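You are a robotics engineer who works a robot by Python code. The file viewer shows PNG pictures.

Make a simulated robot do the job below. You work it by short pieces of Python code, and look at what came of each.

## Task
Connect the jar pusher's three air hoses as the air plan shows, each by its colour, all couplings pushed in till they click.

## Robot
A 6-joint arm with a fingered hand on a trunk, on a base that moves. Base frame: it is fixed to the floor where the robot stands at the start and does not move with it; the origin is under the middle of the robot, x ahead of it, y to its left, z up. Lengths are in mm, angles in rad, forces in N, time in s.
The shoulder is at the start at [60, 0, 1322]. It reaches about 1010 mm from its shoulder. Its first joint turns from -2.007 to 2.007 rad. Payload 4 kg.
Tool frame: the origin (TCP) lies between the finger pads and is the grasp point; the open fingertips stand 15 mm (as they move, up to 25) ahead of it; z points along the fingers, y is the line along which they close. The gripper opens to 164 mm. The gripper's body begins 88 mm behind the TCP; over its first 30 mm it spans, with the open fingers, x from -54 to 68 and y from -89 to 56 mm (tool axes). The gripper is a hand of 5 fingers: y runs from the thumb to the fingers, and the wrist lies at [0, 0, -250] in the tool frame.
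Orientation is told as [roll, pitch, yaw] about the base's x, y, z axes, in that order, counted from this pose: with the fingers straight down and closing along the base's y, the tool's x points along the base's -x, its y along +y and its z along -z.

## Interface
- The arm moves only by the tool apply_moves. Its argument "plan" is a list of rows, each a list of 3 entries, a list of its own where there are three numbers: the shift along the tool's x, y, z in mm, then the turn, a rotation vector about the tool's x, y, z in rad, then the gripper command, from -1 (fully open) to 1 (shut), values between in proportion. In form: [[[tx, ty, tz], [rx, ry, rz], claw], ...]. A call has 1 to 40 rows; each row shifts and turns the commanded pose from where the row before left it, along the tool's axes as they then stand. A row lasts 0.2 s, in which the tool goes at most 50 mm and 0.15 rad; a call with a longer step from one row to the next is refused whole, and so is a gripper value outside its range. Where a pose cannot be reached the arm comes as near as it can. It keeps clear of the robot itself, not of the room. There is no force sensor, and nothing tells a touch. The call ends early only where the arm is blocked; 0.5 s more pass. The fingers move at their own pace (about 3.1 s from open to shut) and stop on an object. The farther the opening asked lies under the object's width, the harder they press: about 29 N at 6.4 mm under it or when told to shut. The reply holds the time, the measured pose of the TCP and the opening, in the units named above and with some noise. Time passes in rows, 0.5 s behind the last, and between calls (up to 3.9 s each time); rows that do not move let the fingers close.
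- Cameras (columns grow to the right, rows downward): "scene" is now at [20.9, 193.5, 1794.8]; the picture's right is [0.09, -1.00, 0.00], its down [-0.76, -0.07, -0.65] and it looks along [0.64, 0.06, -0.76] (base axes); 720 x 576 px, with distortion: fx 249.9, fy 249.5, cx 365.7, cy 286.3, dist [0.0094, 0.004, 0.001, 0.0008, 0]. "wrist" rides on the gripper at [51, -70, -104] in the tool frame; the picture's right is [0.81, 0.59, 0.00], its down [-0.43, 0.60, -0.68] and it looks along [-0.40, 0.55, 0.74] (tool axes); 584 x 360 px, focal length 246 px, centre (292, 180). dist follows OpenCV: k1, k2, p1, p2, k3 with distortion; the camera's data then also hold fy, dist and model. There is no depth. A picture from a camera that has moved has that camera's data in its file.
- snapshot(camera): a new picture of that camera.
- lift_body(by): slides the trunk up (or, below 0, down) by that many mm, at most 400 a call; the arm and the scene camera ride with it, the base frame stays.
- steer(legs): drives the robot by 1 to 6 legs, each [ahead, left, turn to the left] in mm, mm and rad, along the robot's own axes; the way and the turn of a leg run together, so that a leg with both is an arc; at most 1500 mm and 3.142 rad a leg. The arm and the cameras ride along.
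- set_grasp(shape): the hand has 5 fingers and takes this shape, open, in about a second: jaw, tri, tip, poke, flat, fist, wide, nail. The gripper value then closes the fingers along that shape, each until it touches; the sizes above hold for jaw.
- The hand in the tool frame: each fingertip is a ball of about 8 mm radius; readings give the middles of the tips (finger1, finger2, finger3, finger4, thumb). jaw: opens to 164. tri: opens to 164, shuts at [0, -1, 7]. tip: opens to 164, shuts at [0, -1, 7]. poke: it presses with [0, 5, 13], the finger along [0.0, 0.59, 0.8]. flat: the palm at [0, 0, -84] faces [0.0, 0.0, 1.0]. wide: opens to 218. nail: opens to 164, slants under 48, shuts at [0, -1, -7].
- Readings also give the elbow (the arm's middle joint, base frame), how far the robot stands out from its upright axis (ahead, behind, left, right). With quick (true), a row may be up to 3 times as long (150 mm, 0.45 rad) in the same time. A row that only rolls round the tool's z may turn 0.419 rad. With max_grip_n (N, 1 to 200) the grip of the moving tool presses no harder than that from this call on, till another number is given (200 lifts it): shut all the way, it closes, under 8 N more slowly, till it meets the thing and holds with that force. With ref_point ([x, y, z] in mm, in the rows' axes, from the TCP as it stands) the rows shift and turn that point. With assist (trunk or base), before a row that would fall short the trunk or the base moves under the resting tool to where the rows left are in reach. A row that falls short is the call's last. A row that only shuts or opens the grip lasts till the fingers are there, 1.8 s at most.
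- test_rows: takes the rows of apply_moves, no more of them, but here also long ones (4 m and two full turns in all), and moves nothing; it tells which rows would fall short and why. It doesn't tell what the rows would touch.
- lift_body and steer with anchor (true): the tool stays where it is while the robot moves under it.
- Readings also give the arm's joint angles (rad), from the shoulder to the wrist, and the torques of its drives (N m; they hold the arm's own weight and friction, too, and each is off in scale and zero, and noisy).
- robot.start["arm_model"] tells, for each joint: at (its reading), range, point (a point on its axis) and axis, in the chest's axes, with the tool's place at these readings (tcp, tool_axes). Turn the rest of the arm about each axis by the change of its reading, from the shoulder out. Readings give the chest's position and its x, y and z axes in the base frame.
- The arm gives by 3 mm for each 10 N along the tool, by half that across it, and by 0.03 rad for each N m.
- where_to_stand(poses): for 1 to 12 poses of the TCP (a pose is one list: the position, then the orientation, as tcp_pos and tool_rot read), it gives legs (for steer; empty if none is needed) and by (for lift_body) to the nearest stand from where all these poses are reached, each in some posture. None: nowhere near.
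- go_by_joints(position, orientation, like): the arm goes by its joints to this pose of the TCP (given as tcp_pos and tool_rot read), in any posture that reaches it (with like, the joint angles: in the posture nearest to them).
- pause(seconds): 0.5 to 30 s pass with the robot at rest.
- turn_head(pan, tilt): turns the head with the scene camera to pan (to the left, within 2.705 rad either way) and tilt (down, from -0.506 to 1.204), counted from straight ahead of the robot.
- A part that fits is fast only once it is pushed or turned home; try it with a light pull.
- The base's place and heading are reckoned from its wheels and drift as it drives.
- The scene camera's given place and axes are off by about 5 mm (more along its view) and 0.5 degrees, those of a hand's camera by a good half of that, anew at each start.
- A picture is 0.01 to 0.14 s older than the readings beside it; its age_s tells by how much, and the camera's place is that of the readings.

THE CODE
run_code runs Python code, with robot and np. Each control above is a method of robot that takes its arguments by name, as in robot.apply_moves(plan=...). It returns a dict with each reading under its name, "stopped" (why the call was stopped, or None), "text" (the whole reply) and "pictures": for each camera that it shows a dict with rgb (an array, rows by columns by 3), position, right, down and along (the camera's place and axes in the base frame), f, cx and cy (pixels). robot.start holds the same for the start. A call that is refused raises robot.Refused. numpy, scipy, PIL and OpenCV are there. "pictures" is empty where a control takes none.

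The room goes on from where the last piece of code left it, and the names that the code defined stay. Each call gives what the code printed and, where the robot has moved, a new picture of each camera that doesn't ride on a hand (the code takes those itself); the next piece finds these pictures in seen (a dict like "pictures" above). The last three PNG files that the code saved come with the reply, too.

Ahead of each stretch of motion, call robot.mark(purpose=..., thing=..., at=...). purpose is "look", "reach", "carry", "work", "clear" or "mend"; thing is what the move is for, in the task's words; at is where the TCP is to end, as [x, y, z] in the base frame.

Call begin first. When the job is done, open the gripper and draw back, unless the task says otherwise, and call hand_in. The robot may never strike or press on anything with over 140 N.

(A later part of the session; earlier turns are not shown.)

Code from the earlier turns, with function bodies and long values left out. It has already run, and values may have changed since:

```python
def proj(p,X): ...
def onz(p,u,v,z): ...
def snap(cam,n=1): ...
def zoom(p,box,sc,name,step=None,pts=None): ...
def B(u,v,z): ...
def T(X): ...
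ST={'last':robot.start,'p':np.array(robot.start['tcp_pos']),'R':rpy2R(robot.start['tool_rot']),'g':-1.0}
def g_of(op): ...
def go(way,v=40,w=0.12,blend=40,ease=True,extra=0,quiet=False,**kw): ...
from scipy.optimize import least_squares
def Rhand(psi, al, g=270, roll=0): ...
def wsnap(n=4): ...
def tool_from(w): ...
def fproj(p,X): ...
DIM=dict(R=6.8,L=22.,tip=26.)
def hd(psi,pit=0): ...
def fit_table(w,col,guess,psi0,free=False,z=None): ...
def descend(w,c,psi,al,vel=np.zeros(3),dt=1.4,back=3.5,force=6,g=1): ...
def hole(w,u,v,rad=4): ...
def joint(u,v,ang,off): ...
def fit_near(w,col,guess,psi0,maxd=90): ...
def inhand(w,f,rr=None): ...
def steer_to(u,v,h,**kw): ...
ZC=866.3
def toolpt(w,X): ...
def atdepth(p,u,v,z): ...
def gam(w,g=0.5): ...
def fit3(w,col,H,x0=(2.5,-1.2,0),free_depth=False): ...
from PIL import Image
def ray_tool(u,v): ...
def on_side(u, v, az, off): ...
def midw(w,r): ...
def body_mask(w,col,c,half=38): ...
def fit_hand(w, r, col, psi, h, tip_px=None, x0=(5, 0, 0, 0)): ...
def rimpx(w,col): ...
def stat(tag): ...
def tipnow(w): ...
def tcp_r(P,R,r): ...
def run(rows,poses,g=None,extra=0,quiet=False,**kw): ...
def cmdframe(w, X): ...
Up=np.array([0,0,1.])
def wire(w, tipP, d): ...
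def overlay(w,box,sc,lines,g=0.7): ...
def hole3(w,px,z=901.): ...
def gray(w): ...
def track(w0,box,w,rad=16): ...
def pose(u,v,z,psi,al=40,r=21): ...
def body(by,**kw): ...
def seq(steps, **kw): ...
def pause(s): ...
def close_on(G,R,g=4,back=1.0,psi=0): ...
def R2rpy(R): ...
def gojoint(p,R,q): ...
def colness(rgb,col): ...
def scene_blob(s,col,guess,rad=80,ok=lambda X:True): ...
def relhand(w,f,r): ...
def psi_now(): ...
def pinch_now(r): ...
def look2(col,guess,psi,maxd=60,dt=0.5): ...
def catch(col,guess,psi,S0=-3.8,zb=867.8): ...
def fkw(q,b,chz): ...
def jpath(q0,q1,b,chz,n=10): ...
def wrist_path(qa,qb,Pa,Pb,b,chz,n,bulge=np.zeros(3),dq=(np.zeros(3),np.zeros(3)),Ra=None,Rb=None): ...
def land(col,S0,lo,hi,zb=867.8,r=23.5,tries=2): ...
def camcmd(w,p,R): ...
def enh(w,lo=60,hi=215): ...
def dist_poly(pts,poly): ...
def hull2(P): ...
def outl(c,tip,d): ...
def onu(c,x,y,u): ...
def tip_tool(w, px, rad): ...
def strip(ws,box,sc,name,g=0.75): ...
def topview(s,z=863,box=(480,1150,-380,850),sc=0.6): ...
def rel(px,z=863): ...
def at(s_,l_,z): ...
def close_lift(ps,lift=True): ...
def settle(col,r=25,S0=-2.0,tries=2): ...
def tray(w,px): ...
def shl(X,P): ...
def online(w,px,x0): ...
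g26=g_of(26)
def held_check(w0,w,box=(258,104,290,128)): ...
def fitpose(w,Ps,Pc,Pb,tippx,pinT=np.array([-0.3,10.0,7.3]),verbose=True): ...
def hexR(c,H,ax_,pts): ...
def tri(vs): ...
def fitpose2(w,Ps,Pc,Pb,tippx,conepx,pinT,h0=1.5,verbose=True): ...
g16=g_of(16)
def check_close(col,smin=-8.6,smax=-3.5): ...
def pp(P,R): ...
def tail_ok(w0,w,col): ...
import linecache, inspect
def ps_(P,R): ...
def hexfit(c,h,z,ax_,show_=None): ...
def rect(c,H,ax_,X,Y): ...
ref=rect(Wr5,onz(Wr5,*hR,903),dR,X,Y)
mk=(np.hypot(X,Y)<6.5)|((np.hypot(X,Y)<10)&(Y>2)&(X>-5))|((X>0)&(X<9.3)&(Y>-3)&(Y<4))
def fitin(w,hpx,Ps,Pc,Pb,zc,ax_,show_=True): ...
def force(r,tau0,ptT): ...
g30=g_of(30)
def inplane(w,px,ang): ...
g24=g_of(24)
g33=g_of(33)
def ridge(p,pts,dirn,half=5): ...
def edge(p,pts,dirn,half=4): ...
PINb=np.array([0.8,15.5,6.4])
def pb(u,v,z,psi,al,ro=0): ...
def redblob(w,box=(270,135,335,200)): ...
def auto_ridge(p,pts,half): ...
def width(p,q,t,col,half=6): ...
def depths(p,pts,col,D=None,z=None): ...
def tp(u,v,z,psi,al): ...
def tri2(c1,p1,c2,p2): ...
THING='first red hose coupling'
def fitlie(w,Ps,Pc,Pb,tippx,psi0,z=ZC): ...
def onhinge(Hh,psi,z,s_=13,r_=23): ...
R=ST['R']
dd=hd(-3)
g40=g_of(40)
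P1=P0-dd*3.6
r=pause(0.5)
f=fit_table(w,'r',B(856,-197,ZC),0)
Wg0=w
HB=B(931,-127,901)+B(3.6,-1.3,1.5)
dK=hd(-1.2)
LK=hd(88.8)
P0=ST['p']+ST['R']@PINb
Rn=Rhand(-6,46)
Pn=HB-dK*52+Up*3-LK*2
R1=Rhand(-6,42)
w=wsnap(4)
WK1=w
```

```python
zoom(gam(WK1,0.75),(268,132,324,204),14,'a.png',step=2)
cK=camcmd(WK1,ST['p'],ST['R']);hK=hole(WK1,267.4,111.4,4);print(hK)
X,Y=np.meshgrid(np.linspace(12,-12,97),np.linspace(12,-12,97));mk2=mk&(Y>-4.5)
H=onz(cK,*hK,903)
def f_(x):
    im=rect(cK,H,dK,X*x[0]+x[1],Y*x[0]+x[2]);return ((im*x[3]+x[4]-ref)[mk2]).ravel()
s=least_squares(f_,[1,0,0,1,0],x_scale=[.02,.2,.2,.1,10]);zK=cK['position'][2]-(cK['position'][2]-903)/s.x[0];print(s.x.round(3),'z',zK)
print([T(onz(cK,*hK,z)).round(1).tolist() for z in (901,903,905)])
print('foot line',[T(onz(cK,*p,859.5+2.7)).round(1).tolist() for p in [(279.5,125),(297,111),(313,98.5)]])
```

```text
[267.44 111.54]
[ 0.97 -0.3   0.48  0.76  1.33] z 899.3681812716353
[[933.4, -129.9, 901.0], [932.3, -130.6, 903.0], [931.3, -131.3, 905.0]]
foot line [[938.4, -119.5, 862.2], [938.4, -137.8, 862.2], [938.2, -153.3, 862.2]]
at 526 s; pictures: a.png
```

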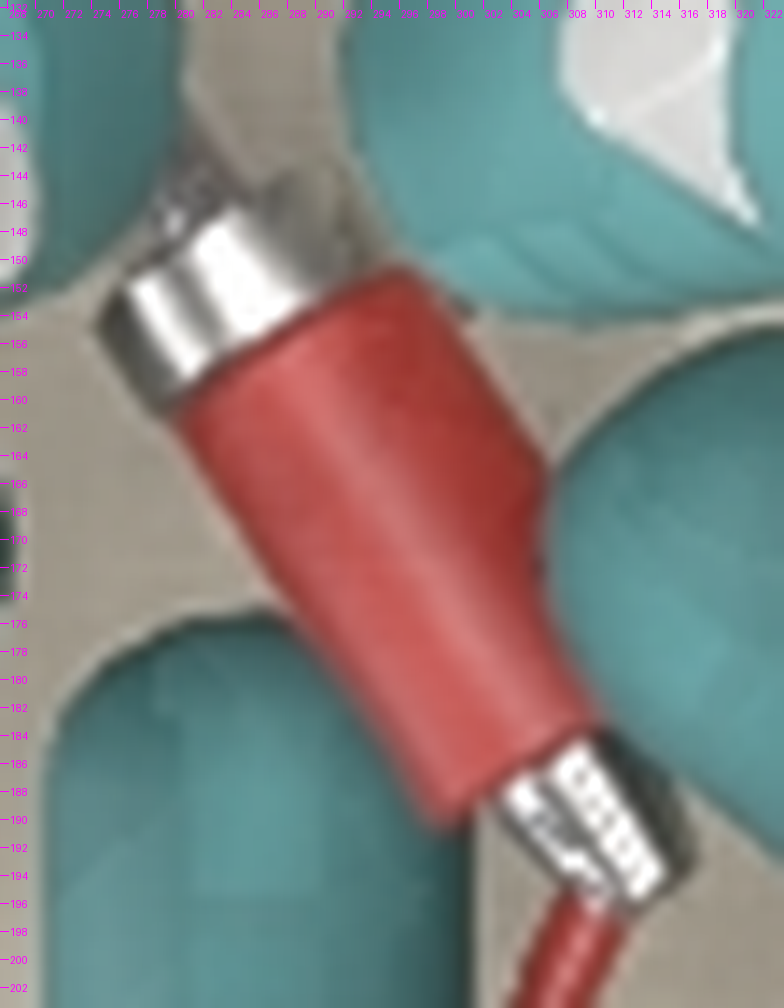

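```python
def fitfree(w,Ps,Pc,Pb,conepx,x0,prior=None):
    c=camcmd(w,ST['p'],ST['R'])
    def f(x,ret=False):
        d=hd(x[3],x[4]);tip=B(*x[:3]);a,b_,cc=outl(c,tip,d)
        if ret: return tip,d
        r=np.r_[dist_poly(np.array(Ps),a) if len(Ps) else [],dist_poly(np.array(Pc),b_),dist_poly(np.array(Pb),cc)]
        if conepx is not None: r=np.r_[r,0.6*(fproj(c,tip-d*43.6)[0]-conepx)]
        if prior is not None:
            v=ST['p']+ST['R']@prior[0]-tip;pe=v-d*(v@d);r=np.r_[r,0.3*pe@hd(x[3]+90),0.2*(pe@hd(x[3],x[4]+90)-prior[1])]
        return r
    s=least_squares(f,x0,jac=lambda x:np.stack([(f(x+e)-f(x-e))/(2*np.linalg.norm(e)) for e in np.diag([.1,.1,.1,.3,.5])],1));tip,d=f(s.x,True)
    print(s.x.round(1),'cost',round(s.cost,2),s.fun.round(1));return tip,d,c
Ps=[(282.6,140.5),(285,144),(278.6,148.5)];Pc=[(274.4,155),(276.5,158),(278.8,161),(276.5,151.8),(280,148.8),(284,146),(289,143.3),(291.8,143.6)]
Pb=[(281,164),(285,170),(289,175.8),(293,182),(297.5,189),(299.5,190.4),(302.5,188.3),(297.5,151.5),(301,157),(305.5,164),(281,159.3),(288,154.3),(294,151.3),(309,183.7)]
P0=ST['p']+ST['R']@PINb;x0=np.r_[T(P0+hd(3)*33.5-Up*3),3,0]
tip,d,c=fitfree(WK1,Ps,Pc,Pb,np.array([314,194.5]),x0)
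tip,d,c=fitfree(WK1,Ps,Pc,Pb,np.array([314,194.5]),x0,(np.array([0.6,15.8,6.3]),2.5))
Image.fromarray(overlay(WK1,(255,100,335,205),9,wire(c,tip,d))).save('a.png');print('pinch',T(P0))
for z in (898,899.5,901): v=onz(cK,*hK,z)-tip;print(z,round(v@dK,1),round(v@LK,1),round(v[2],1))
```

```text
[ 915.8 -126.3  901.4    2.2    4.2] cost 2.03 [ 0.1  0.   0.  -0.3  0.5  0.8 -0.4 -0.4 -0.4 -0.6  0.5  0.   0.1  0.3
  0.2  0.2 -0.5 -0.1  0.3  0.4  0.6 -0.   0.5  0.6  0.4 -0.4 -0.3]
[ 915.6 -126.6  902.5    2.     4.8] cost 2.36 [ 0.1  0.1  0.  -0.2  0.5  0.8 -0.4 -0.3 -0.4 -0.5  0.6  0.   0.1  0.3
  0.2  0.2 -0.4  0.   0.4  0.5  0.7 -0.   0.5  0.7  0.4 -0.3 -0.2 -0.4
  0.6]
pinch [ 882.57 -129.21  905.5 ]
898 19.5 -1.8 -4.5
899.5 18.7 -2.4 -3.0
901 17.9 -2.9 -1.5
at 526 s; pictures: a.png
```

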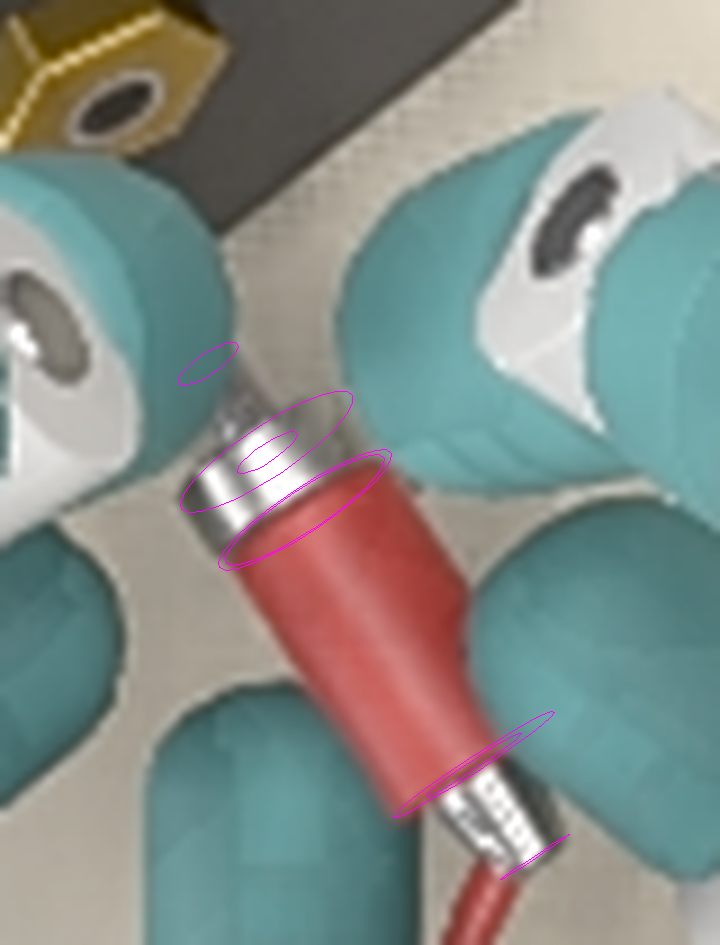

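```python
p0=ST['p'].copy();tipT=ST['R'].T@(tip-ST['p']);dT=ST['R'].T@d;HK=onz(cK,*hK,899.7)
robot.mark(purpose='work',thing='first red hose coupling into pusher port BACK',at=(p0+dK*27).tolist())
r=go([(p0+dK*7-Up*2.8-LK*2.5,None,None),(p0+dK*17.5-Up*2.8-LK*2.5,None,None)],v=5,blend=2,ease=False,max_grip_n=7)
tauf=np.array(r['joint torques']);WK2=wsnap(2);print(track(WK1,(278,148,312,196),WK2,5),np.round(r['fingertips'],1).tolist()[1:3])
zoom(gam(WK2,0.7),(255,105,320,170),14,'a.png',step=2,pts=fproj(camcmd(WK2,ST['p'],ST['R']),np.array([HK,ST['p']+ST['R']@(tipT-dT*2.5)]+[HK+9.33*(np.cos(a)*LK+np.sin(a)*Up) for a in np.radians(np.arange(30,390,60))])))
```

```text
t 527.4 stopped None | tcp(T) [ 902.81 -130.17  915.7 ] rpy [-0.794, 0.004, 1.602] open 23.8 | err [-3.42  1.76 -2.6 ] [-0.004, 0.009, 0.003]
  q [0.414, 1.056, 0.0, 2.042, 2.719, 0.754, 0.024] tau [-0.78, -22.37, 0.23, -3.91, 0.1, 1.3, -0.12] base [315.7, 125.6, 0.041] chest z 1354.3
(array([0.86, 0.14]), 0.9456949830055237) [[11.6, 17.6, 7.6], [-11.6, 16.0, 7.2]]
at 527 s; pictures: scene, a.png
```

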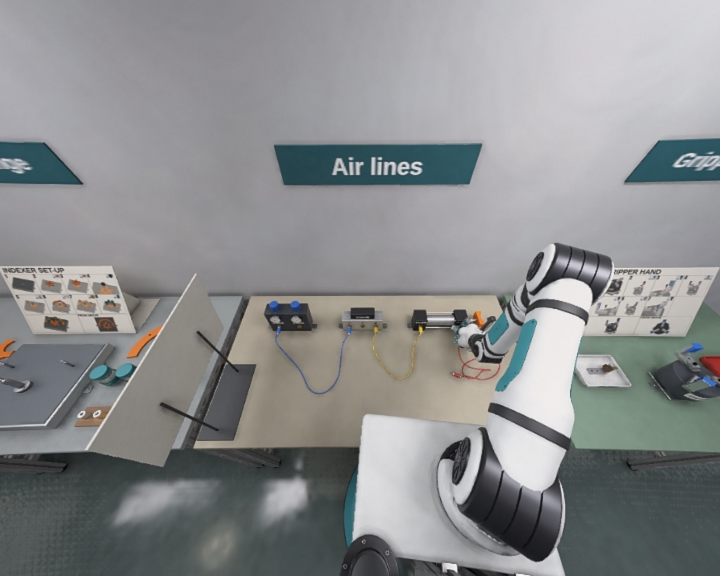

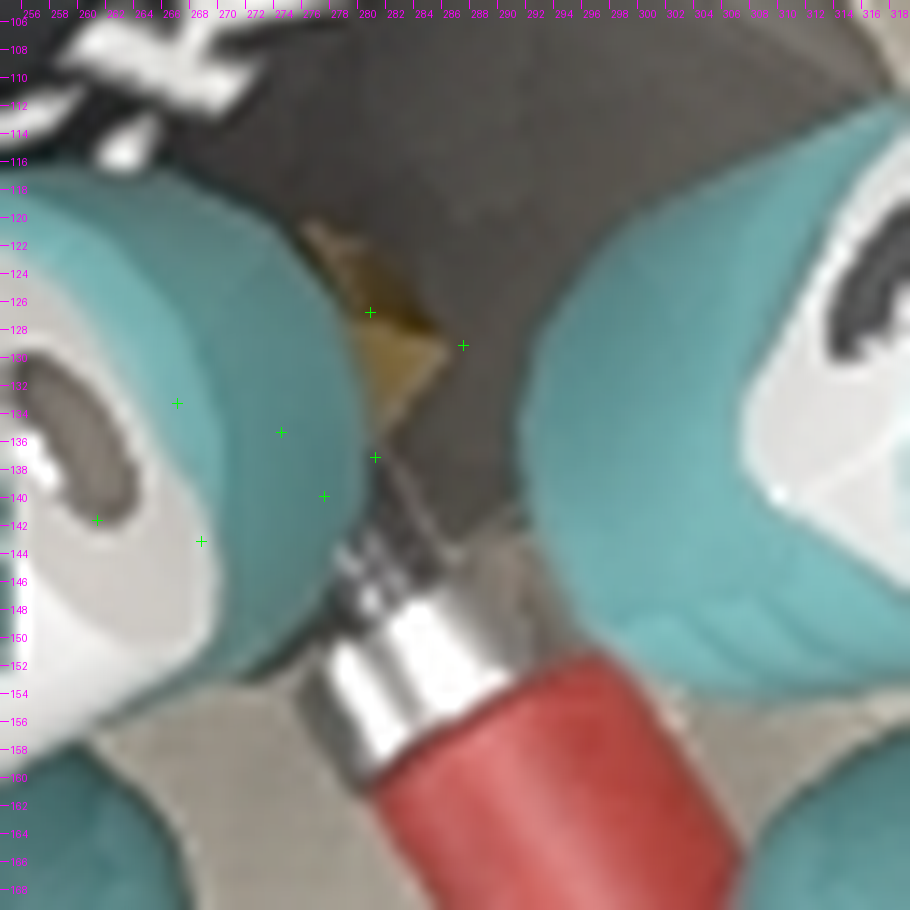

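```python
tauf=np.array([-0.4,-21.1,0.3,-3.5,0.08,1.08,-0.1]);p0=ST['p'].copy()
r=go([(p0+LK*1.9+Up*0.5,None,None),(p0+LK*1.9+Up*0.5+dK*3.5,None,None)],v=3,blend=0.5,ease=False,max_grip_n=7,quiet=True)
WK3=wsnap(2);print(r['time_s'],force(r,tauf,PINb),r['joint torques'],track(WK1,(278,148,312,196),WK3,5),np.round(r['fingertips'],1).tolist())
strip([WK2,WK3],(262,112,322,202),9,'a.png',0.65)
```

```text
528.2 (array([4.9, 0.4, 0.5]), array([ 0.22,  0.67,  0.13,  0.03,  0.16, -0.01])) [-1.8, -23.91, 0.19, -6.2, -0.08, 1.94, -0.08] (array([4.18, 0.81]), 0.7765092253684998) [[18.0, -5.8, 6.6], [11.4, 19.6, 6.6], [-11.6, 16.0, 7.2], [-19.0, -6.1, 7.3], [0.1, -19.6, 6.7]]
at 528 s; pictures: scene, a.png
```

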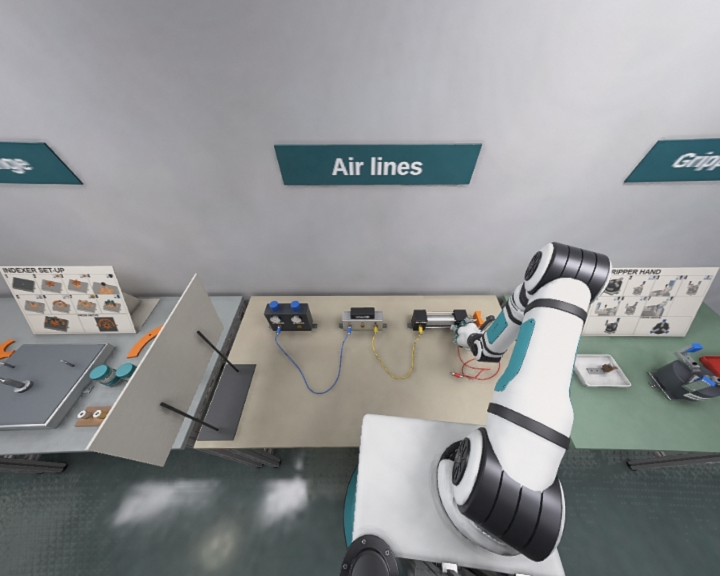

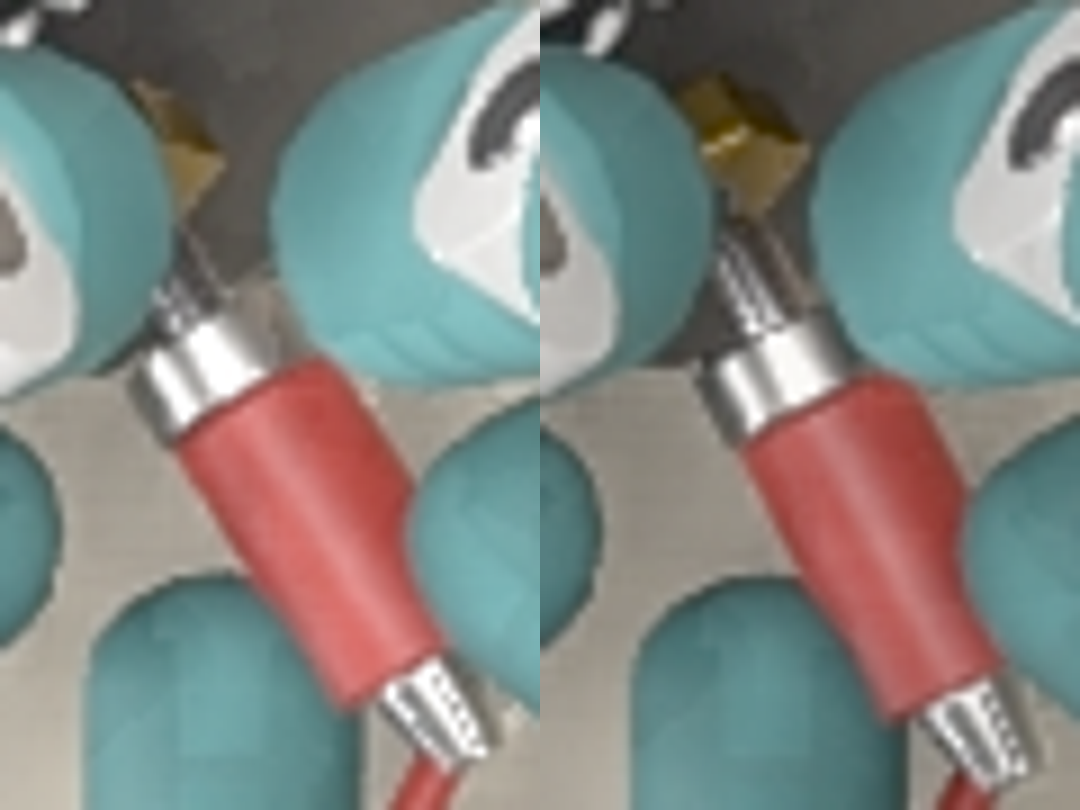

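```python
WK3=wsnap(5)
zoom(enh(WK3,15,140),(272,114,304,160),20,'a.png',step=2);zoom(gam(WK3,0.75),(272,132,328,204),14,'b.png',step=2)
zoom(enh(WK1,15,140),(248,92,284,124),20,'c.png',step=2)
```

```text
at 528 s; pictures: a.png, b.png, c.png
```

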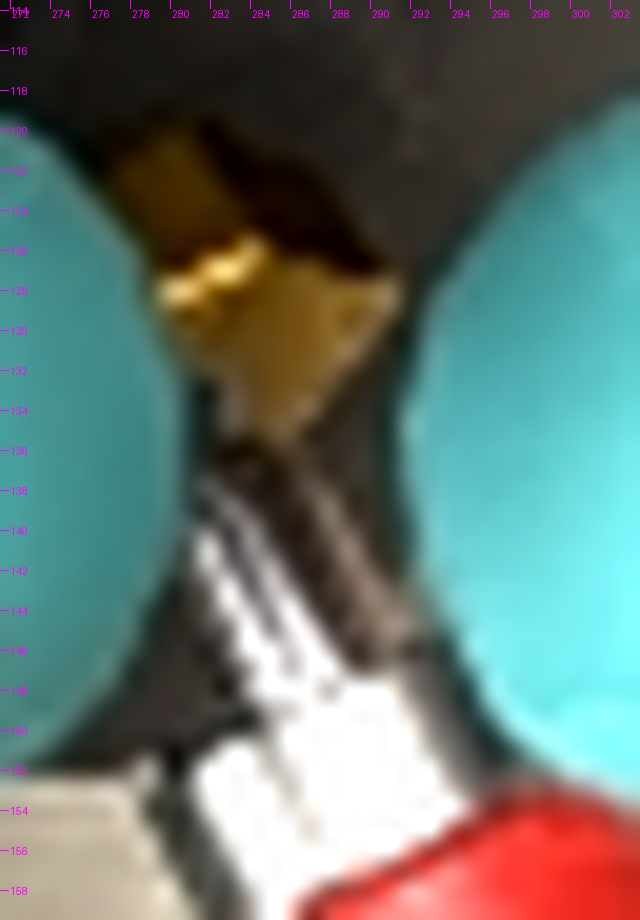

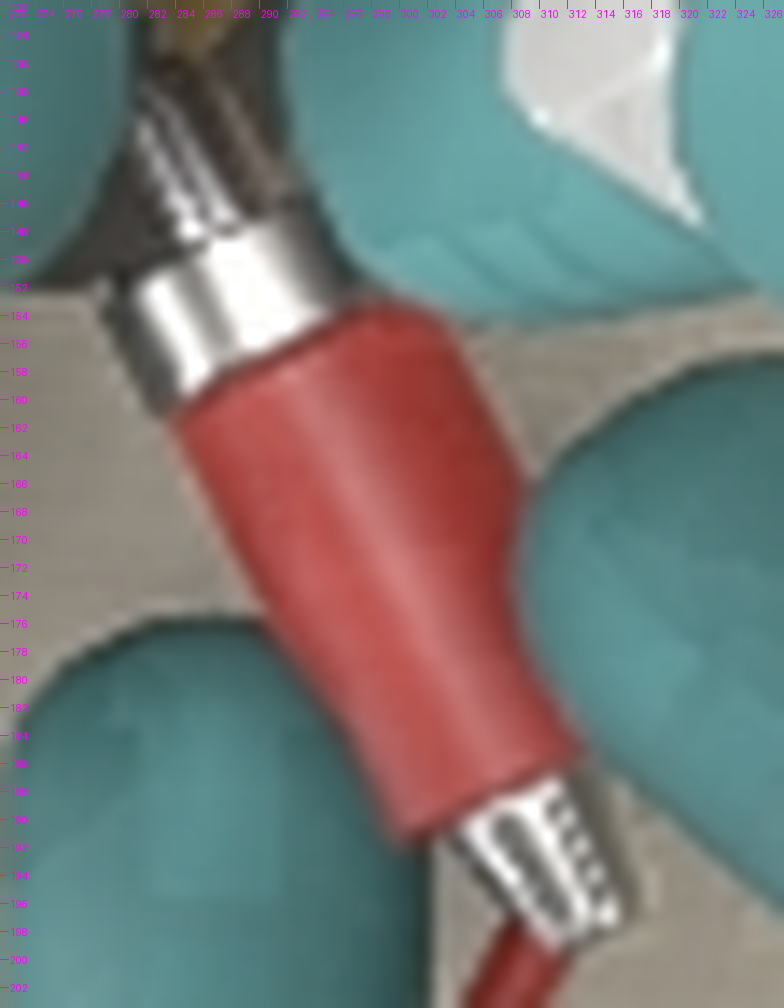

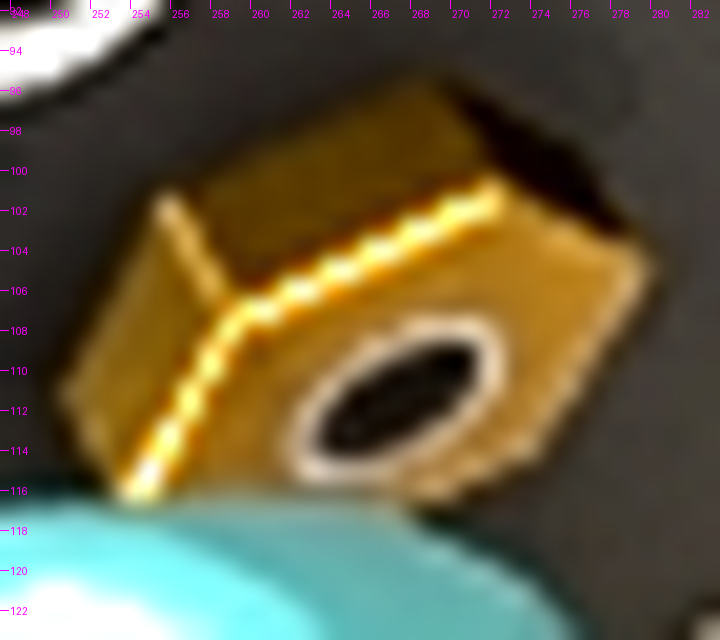

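```python
p0=ST['p'].copy()
r=go([(p0-dK*4.5,None,None),(p0-dK*5+Up*3.3+LK*0.3,None,None)],v=4,blend=1,ease=False,max_grip_n=7,quiet=True)
WK4=wsnap(4);print(r['time_s'],force(r,tauf,PINb),r['joint torques'],np.round(r['fingertips'],1).tolist())
zoom(enh(WK4,15,140),(270,114,302,160),20,'a.png',step=2);zoom(gam(WK4,0.75),(270,132,326,204),14,'b.png',step=2)
c4=camcmd(WK4,ST['p'],ST['R']);X_=onz(c4,278,135,902.5);print('px/mm',[(fproj(c4,X_+d_)[0]-fproj(c4,X_)[0]).round(2) for d_ in (dK,LK,Up)])
```

```text
529.1 (array([0.3, 0.5, 0.4]), array([-0.43, -0.23,  0.03,  0.08, -0.04, -0.  ])) [-0.28, -21.1, 0.36, -3.64, -0.08, 1.24, -0.09] [[18.0, -5.8, 6.6], [11.7, 14.5, 6.5], [-11.2, 15.6, 6.4], [-19.0, -6.1, 7.3], [0.1, -19.6, 6.7]]
px/mm [array([-0.72, -1.31]), array([-1.19,  0.89]), array([-0.74, -0.21])]
at 530 s; pictures: scene, a.png, b.png
```

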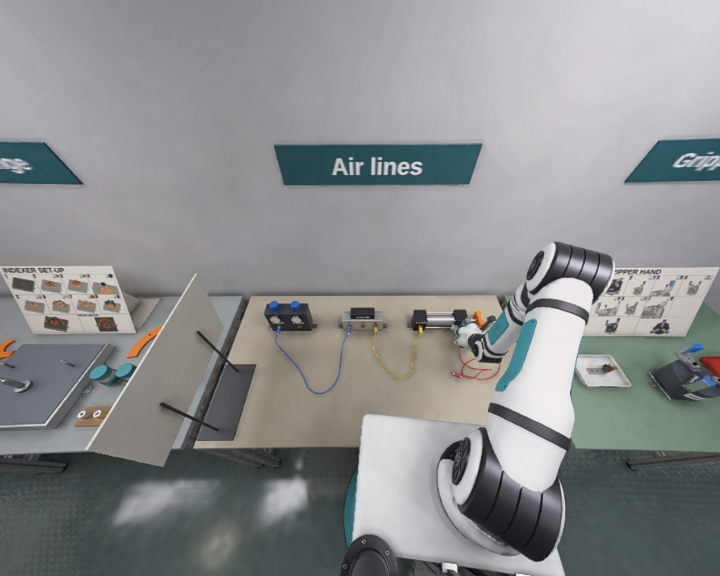

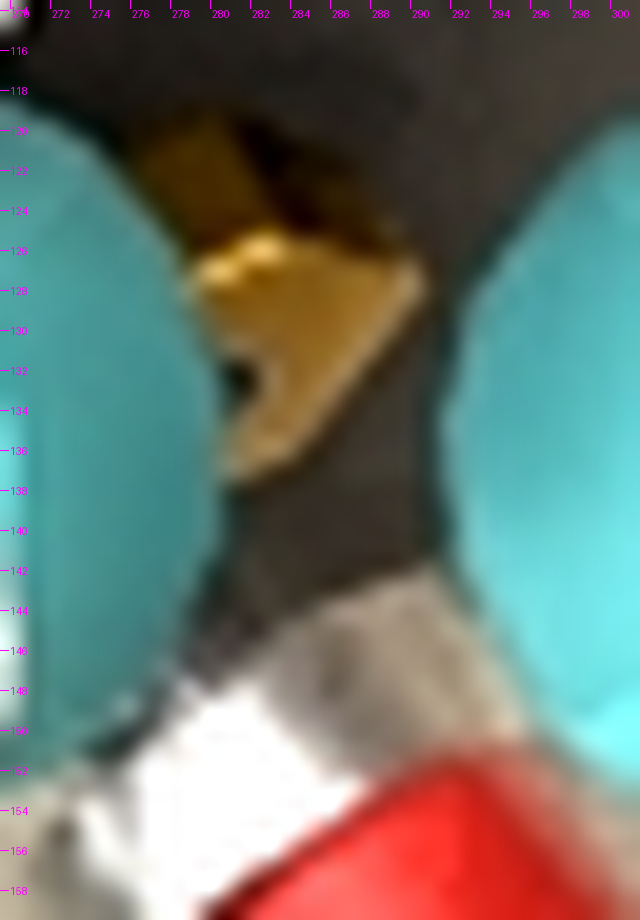

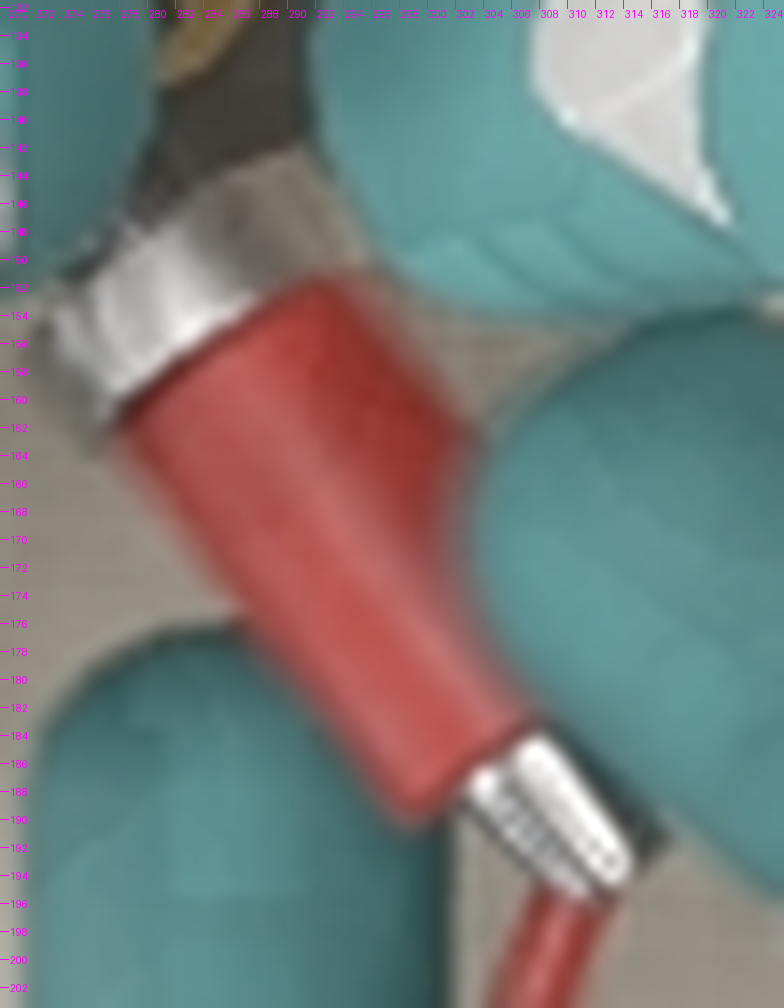

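```python
WS=[wsnap(1) for i in range(4)]
print([track(WK1,(278,148,312,196),x,6) for x in WS])
strip([WK1]+WS,(266,120,322,202),5,'a.png',0.7)
zoom(gam(WS[-1],0.75),(268,132,324,204),14,'b.png',step=2)
```

```text
[(array([3.57, 0.1 ]), 0.3375129699707031), (array([3.57, 0.1 ]), 0.33843645453453064), (array([3.58, 0.1 ]), 0.338699072599411), (array([3.58, 0.1 ]), 0.3386232852935791)]
at 533 s; pictures: a.png, b.png
```

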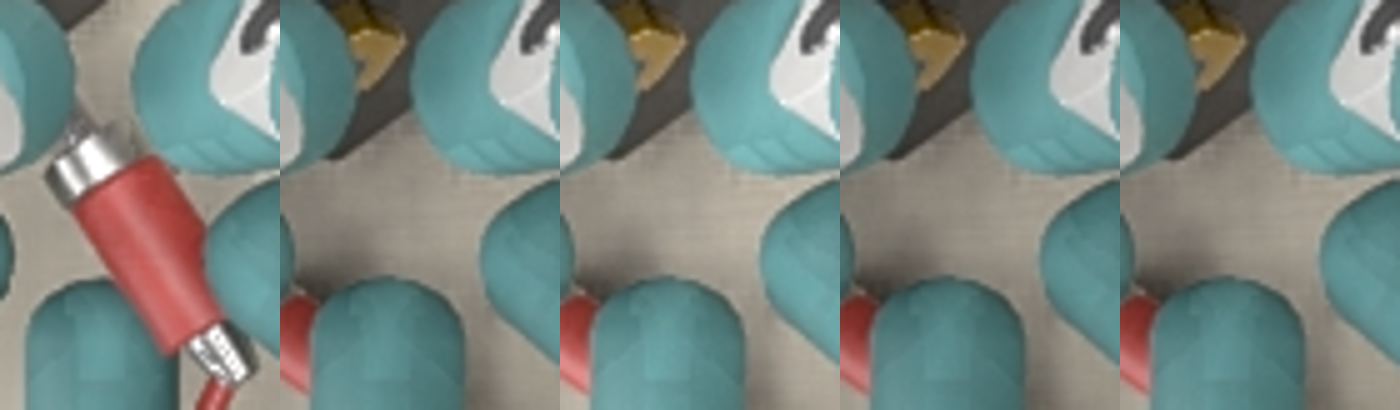

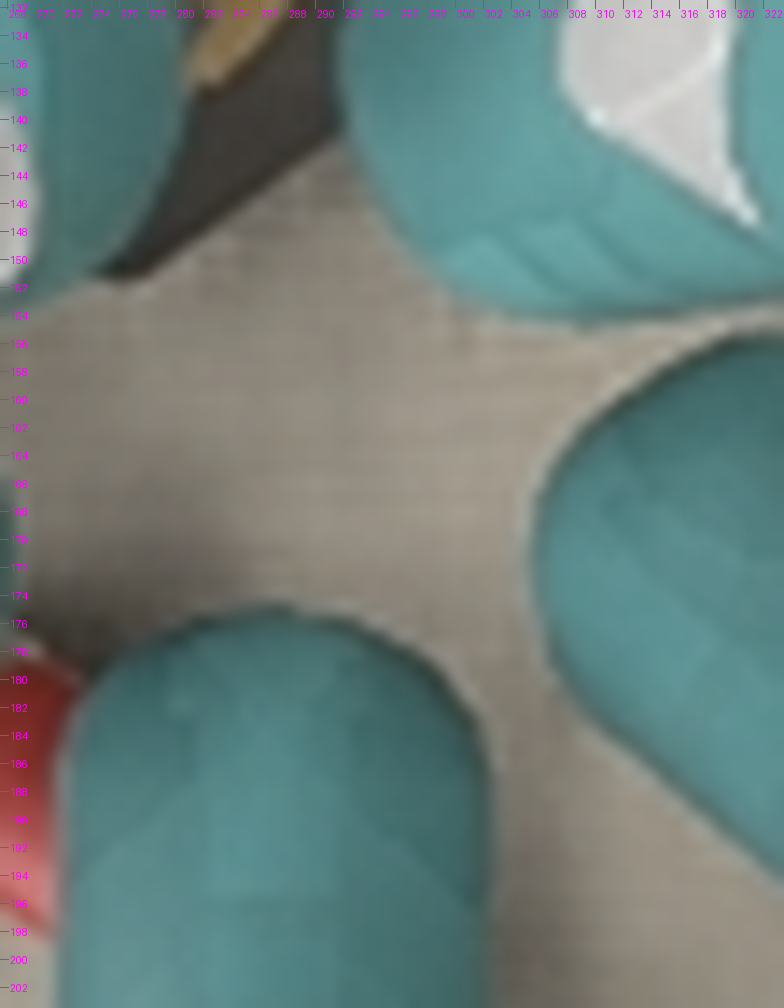

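```python
w=wsnap(4);Wf=w;zoom(gam(w,0.75),(180,100,420,320),4.5,'a.png')
S21=snap('scene',5);uv=proj(S21,B(820,-140,880));zoom(gam(S21,0.8),(uv[0]-50,uv[1]-40,uv[0]+60,uv[1]+50),10,'b.png')
c4=camcmd(WK4,ST['p'],ST['R']);print([T(onz(c4,277.8,134.8,z)).round(1).tolist() for z in (901,903,905)],T(ST['p']))
```

```text
[[932.7, -128.4, 901.0], [931.9, -129.1, 903.0], [931.0, -129.8, 905.0]] [ 904.77 -129.69  922.1 ]
at 533 s; pictures: a.png, b.png
```

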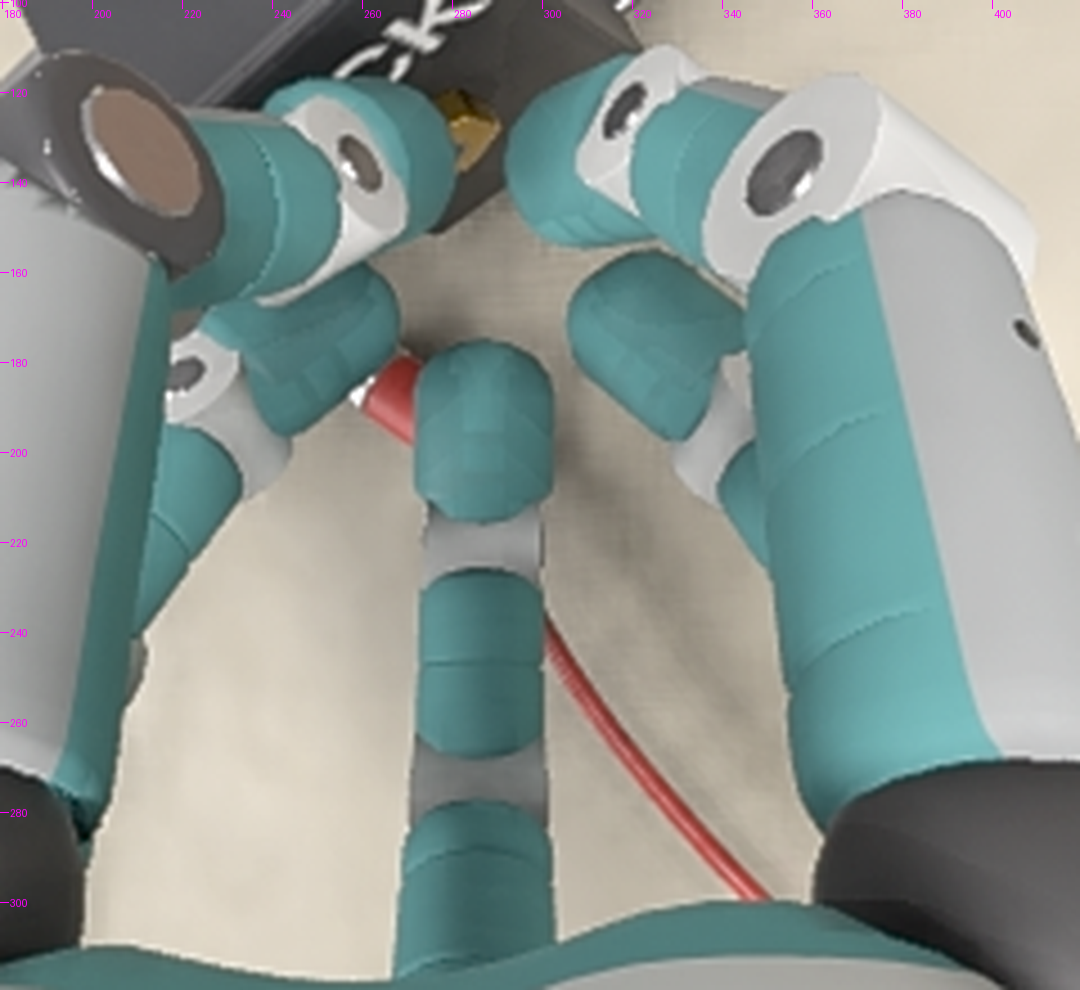

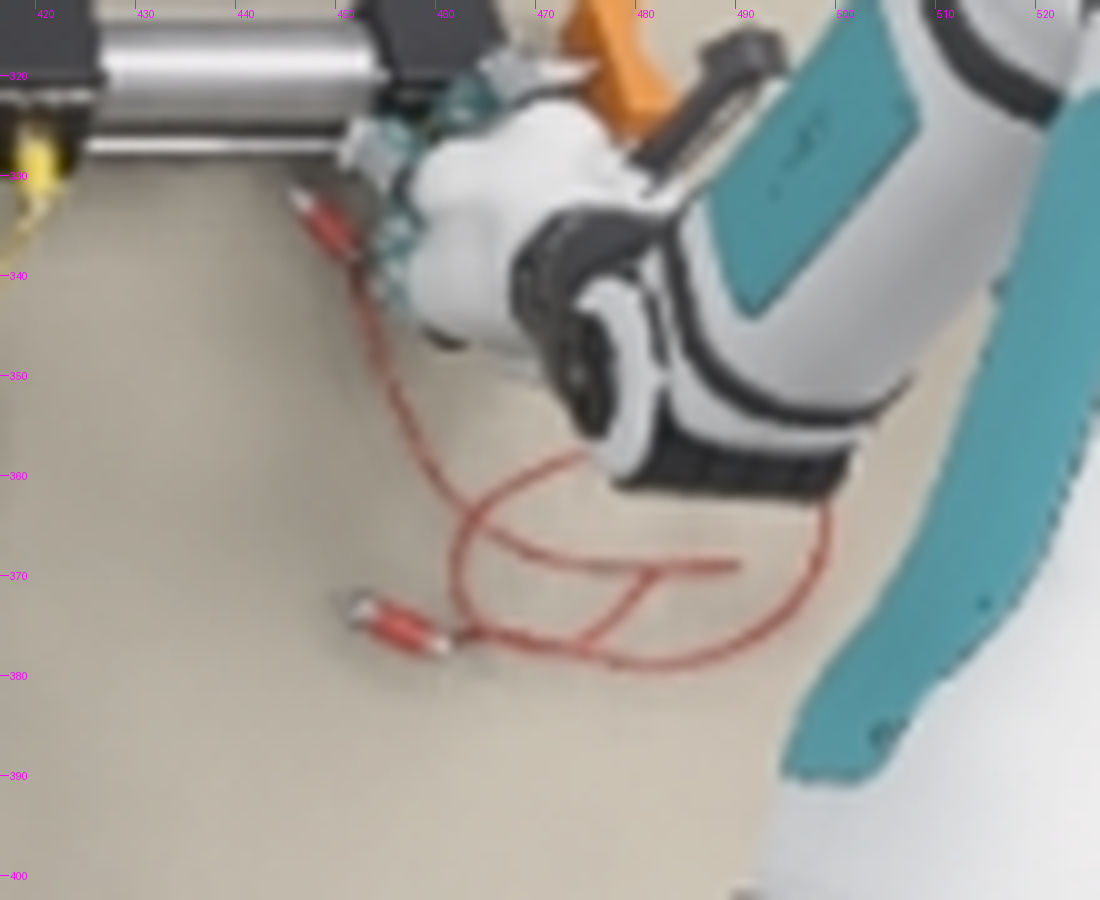

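```python
print(T(onz(S21,449-1.5,335,866)).round(),T(onz(S21,446-1.5,331.5,866)).round(),T(onz(Wf,266,187,866)).round())
HKc=onz(c4,277.8,134.8,903.3)
R=Rhand(28,40);P=B(880,-104,893)
robot.mark(purpose='mend',thing=THING,at=tcp_r(P,R,22).tolist())
go([(ST['p']-dK*14+Up*3,Rhand(2,45),g30),(tcp_r(P,R,22),R,g30)],v=14,w=0.11,blend=8,max_grip_n=7)
w=wsnap(4);Wh2=w;zoom(gam(w,0.75),(200,60,400,290),4.5,'a.png')
```

```text
[908. -84. 866.] [925. -74. 866.] [916. -81. 866.]
t 534.7 stopped None | tcp(T) [885.78 -97.62 907.2 ] rpy [-0.688, -0.005, 2.19] open 29.9 | err [-2.29  2.09 -2.6 ] [-0.002, 0.011, -0.002]
  q [0.518, 1.059, 0.0, 1.915, 1.838, 0.63, 0.26] tau [-0.16, -21.78, 0.29, -3.92, 0.3, 0.8, -0.15] base [315.7, 125.6, 0.041] chest z 1354.3
at 535 s; pictures: scene, a.png
```

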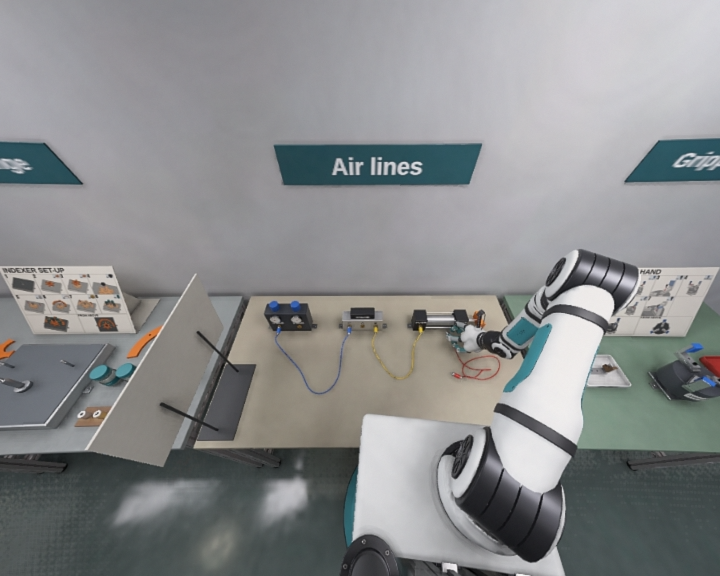

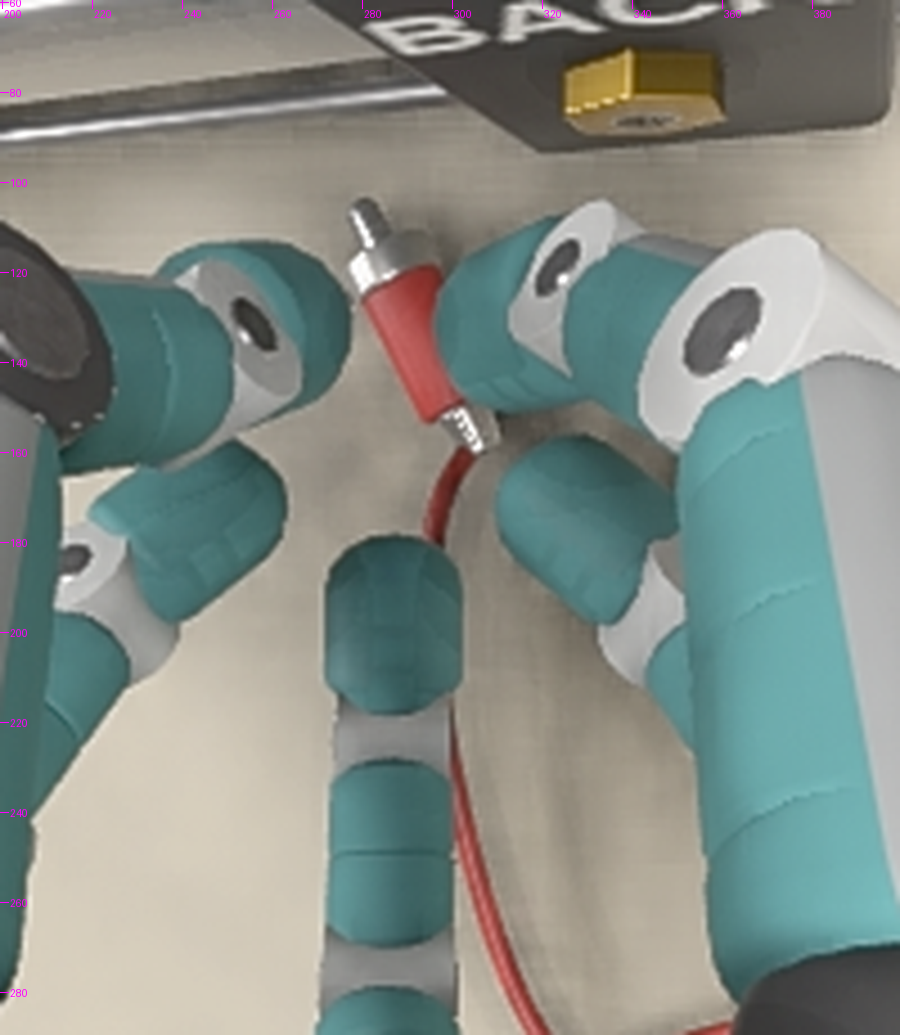

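```python
ks=sorted([k for k in linecache.cache if k.startswith('code')],key=lambda s:int(s[4:]) if s[4:].isdigit() else -1)
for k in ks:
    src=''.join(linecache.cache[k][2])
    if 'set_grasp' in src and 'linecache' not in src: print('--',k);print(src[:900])
tip,ps,res=fitlie(w,[(277,107),(279,104),(282,103.6),(285.5,111)],[(276.3,118.5),(279.3,124)],[(281.5,127.5),(287,139.5),(293,151),(297,119.5)],(280.3,106.8),30);print(T(tip),ps,res)
rim=tip-hd(ps)*36.45;print('hose',[rel(p,z) for p,z in [((302,161.5),866),((298,169),865),((296,178),864),((300.5,228),862),((306,255),862),((316,285),862)]])
print('rod',[T(onz(w,*p,875)).round().tolist() for p in [(210,89),(290,81)]],'block foot',[T(onz(w,*p,860)).round().tolist() for p in [(319,93),(395,86)]])
print(robot.start['text'][:1500])
```

```text
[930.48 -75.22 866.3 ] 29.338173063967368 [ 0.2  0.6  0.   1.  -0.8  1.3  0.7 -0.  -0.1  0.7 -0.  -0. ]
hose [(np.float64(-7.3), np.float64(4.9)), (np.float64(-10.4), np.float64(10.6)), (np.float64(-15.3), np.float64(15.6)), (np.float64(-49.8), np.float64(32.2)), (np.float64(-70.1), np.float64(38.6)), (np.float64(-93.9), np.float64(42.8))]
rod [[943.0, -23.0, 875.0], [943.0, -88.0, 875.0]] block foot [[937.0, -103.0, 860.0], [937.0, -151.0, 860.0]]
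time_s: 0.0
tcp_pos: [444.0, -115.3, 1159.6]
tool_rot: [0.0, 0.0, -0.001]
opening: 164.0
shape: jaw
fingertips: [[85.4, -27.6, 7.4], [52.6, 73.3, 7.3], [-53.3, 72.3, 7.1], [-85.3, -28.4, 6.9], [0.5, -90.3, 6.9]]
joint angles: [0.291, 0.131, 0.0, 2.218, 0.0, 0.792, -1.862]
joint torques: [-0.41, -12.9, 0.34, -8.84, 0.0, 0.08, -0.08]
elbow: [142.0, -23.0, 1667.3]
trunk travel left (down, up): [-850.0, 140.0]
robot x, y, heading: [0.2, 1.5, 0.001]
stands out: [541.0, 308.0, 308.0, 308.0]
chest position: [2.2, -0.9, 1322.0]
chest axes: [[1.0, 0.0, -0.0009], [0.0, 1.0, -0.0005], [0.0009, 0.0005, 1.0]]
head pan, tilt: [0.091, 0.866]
at 535 s; pictures: none, as the robot has not moved
```

```python
pm,Rm=tool_from(w);OFF=ST['p']-pm;print(T(OFF));rim=rim+[OFF[0],OFF[1],0];g31=g_of(31)
R=Rhand(ps-17,40)
robot.mark(purpose='reach',thing=THING,at=tcp_r(at(-3.3,1.9,870.6),R,23.5).tolist())
r=seq([(tcp_r(at(-12,1.5,890),Rhand(ps-8,40),23),Rhand(ps-8,40),g31),(tcp_r(at(-6,1.9,885),Rhand(ps-14,40),23.5),Rhand(ps-14,40),g31),(tcp_r(at(-3.3,1.9,881),R,23.5),R,g31)],max_grip_n=7)
w=wsnap(3);Wh2=w;f=fit_table(w,'r',at(10.6,0,ZC),ps);print(T(f[0]),f[1:3],relhand(w,f,23.5),np.round(r['fingertips'],1).tolist())
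Image.fromarray(overlay(w,(245,100,345,220),8,wire(w,f[0]+hd(f[1])*25.8,hd(f[1])))).save('a.png')
```

```text
[ 0.02 -1.86  2.13]
t 535.6 stopped None | tcp(T) [903.35 -89.18 895.  ] rpy [-0.688, 0.0, 1.923] open 30.8 | err [-1.4   3.57 -3.58] [-0.003, 0.01, 0.004]
  q [0.419, 1.073, 0.0, 1.969, 2.321, 0.62, 0.113] tau [-0.46, -22.22, 0.28, -3.56, 0.17, 0.81, -0.11] base [315.7, 125.6, 0.039] chest z 1353.7
[908.86 -87.13 866.3 ] (np.float64(27.3149115060629), np.float64(31.5)) (-3.096467262823949, -2.7952168450982544, 878.2478856561428) [[22.0, -6.8, 7.3], [12.7, 18.1, 6.6], [-12.2, 17.9, 6.7], [-21.5, -7.7, 6.8], [-0.5, -23.2, 7.0]]
at 536 s; pictures: scene, a.png
```

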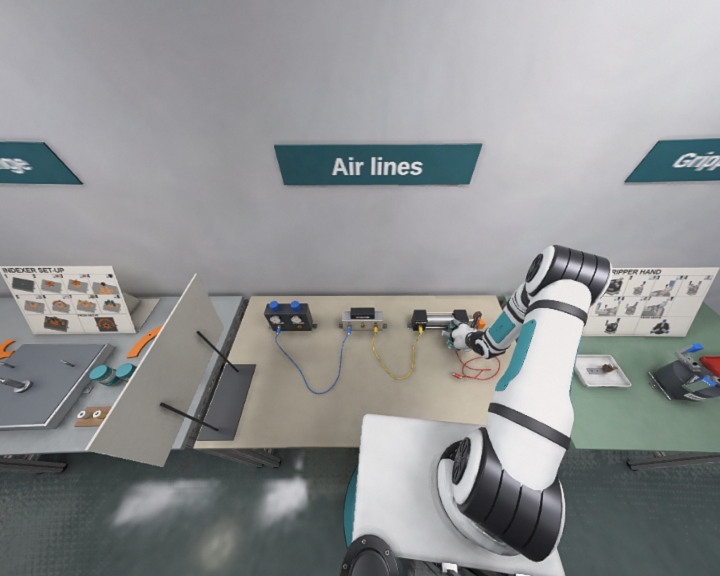

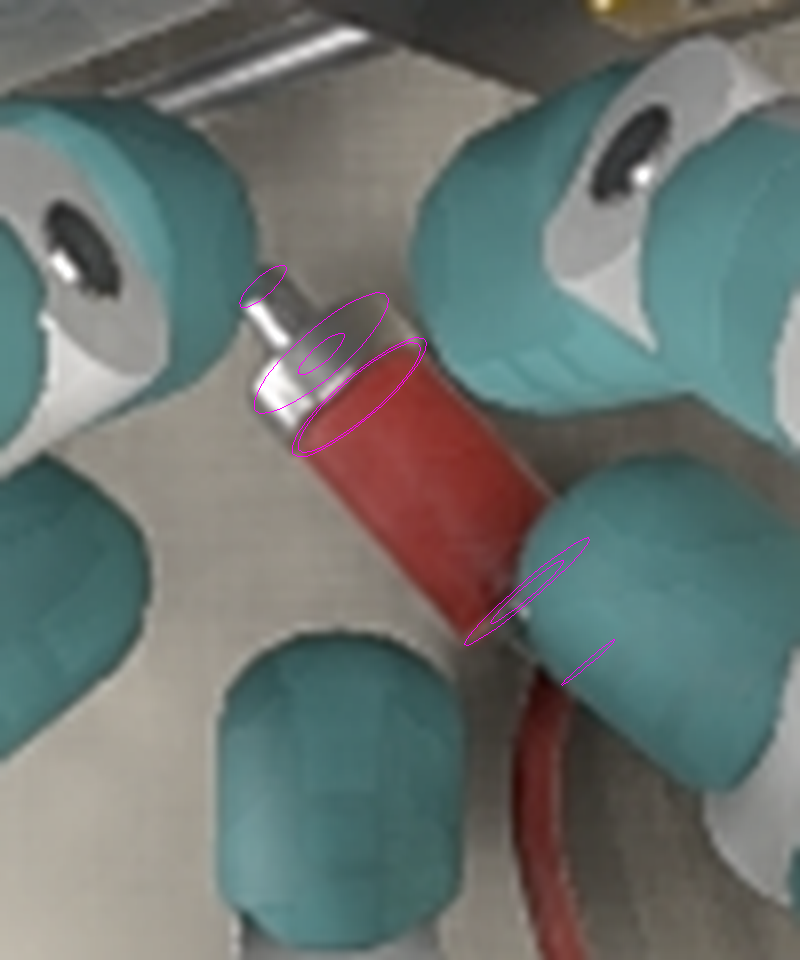

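```python
import inspect, linecache
print(DIM, THING, ps, T(rim), T(ST['p']), psi_now(), g16,g24,g26,g31)
w=wsnap(3);zoom(w,(0,0,584,360),2,'a.png');zoom(w,(200,80,380,240),6,'b.png')
s=snap('scene',2);zoom(s,(0,0,720,576),1.6,'c.png')
```

```text
{'R': 6.6, 'L': 21.3, 'tip': 25.8} first red hose coupling 29.338173063967368 [898.73 -94.94 866.3 ] [904.75 -92.75 898.58] 12.338173063967357 0.8048780487804879 0.7073170731707317 0.6829268292682926 0.6219512195121951
at 536 s; pictures: a.png, b.png, c.png
```

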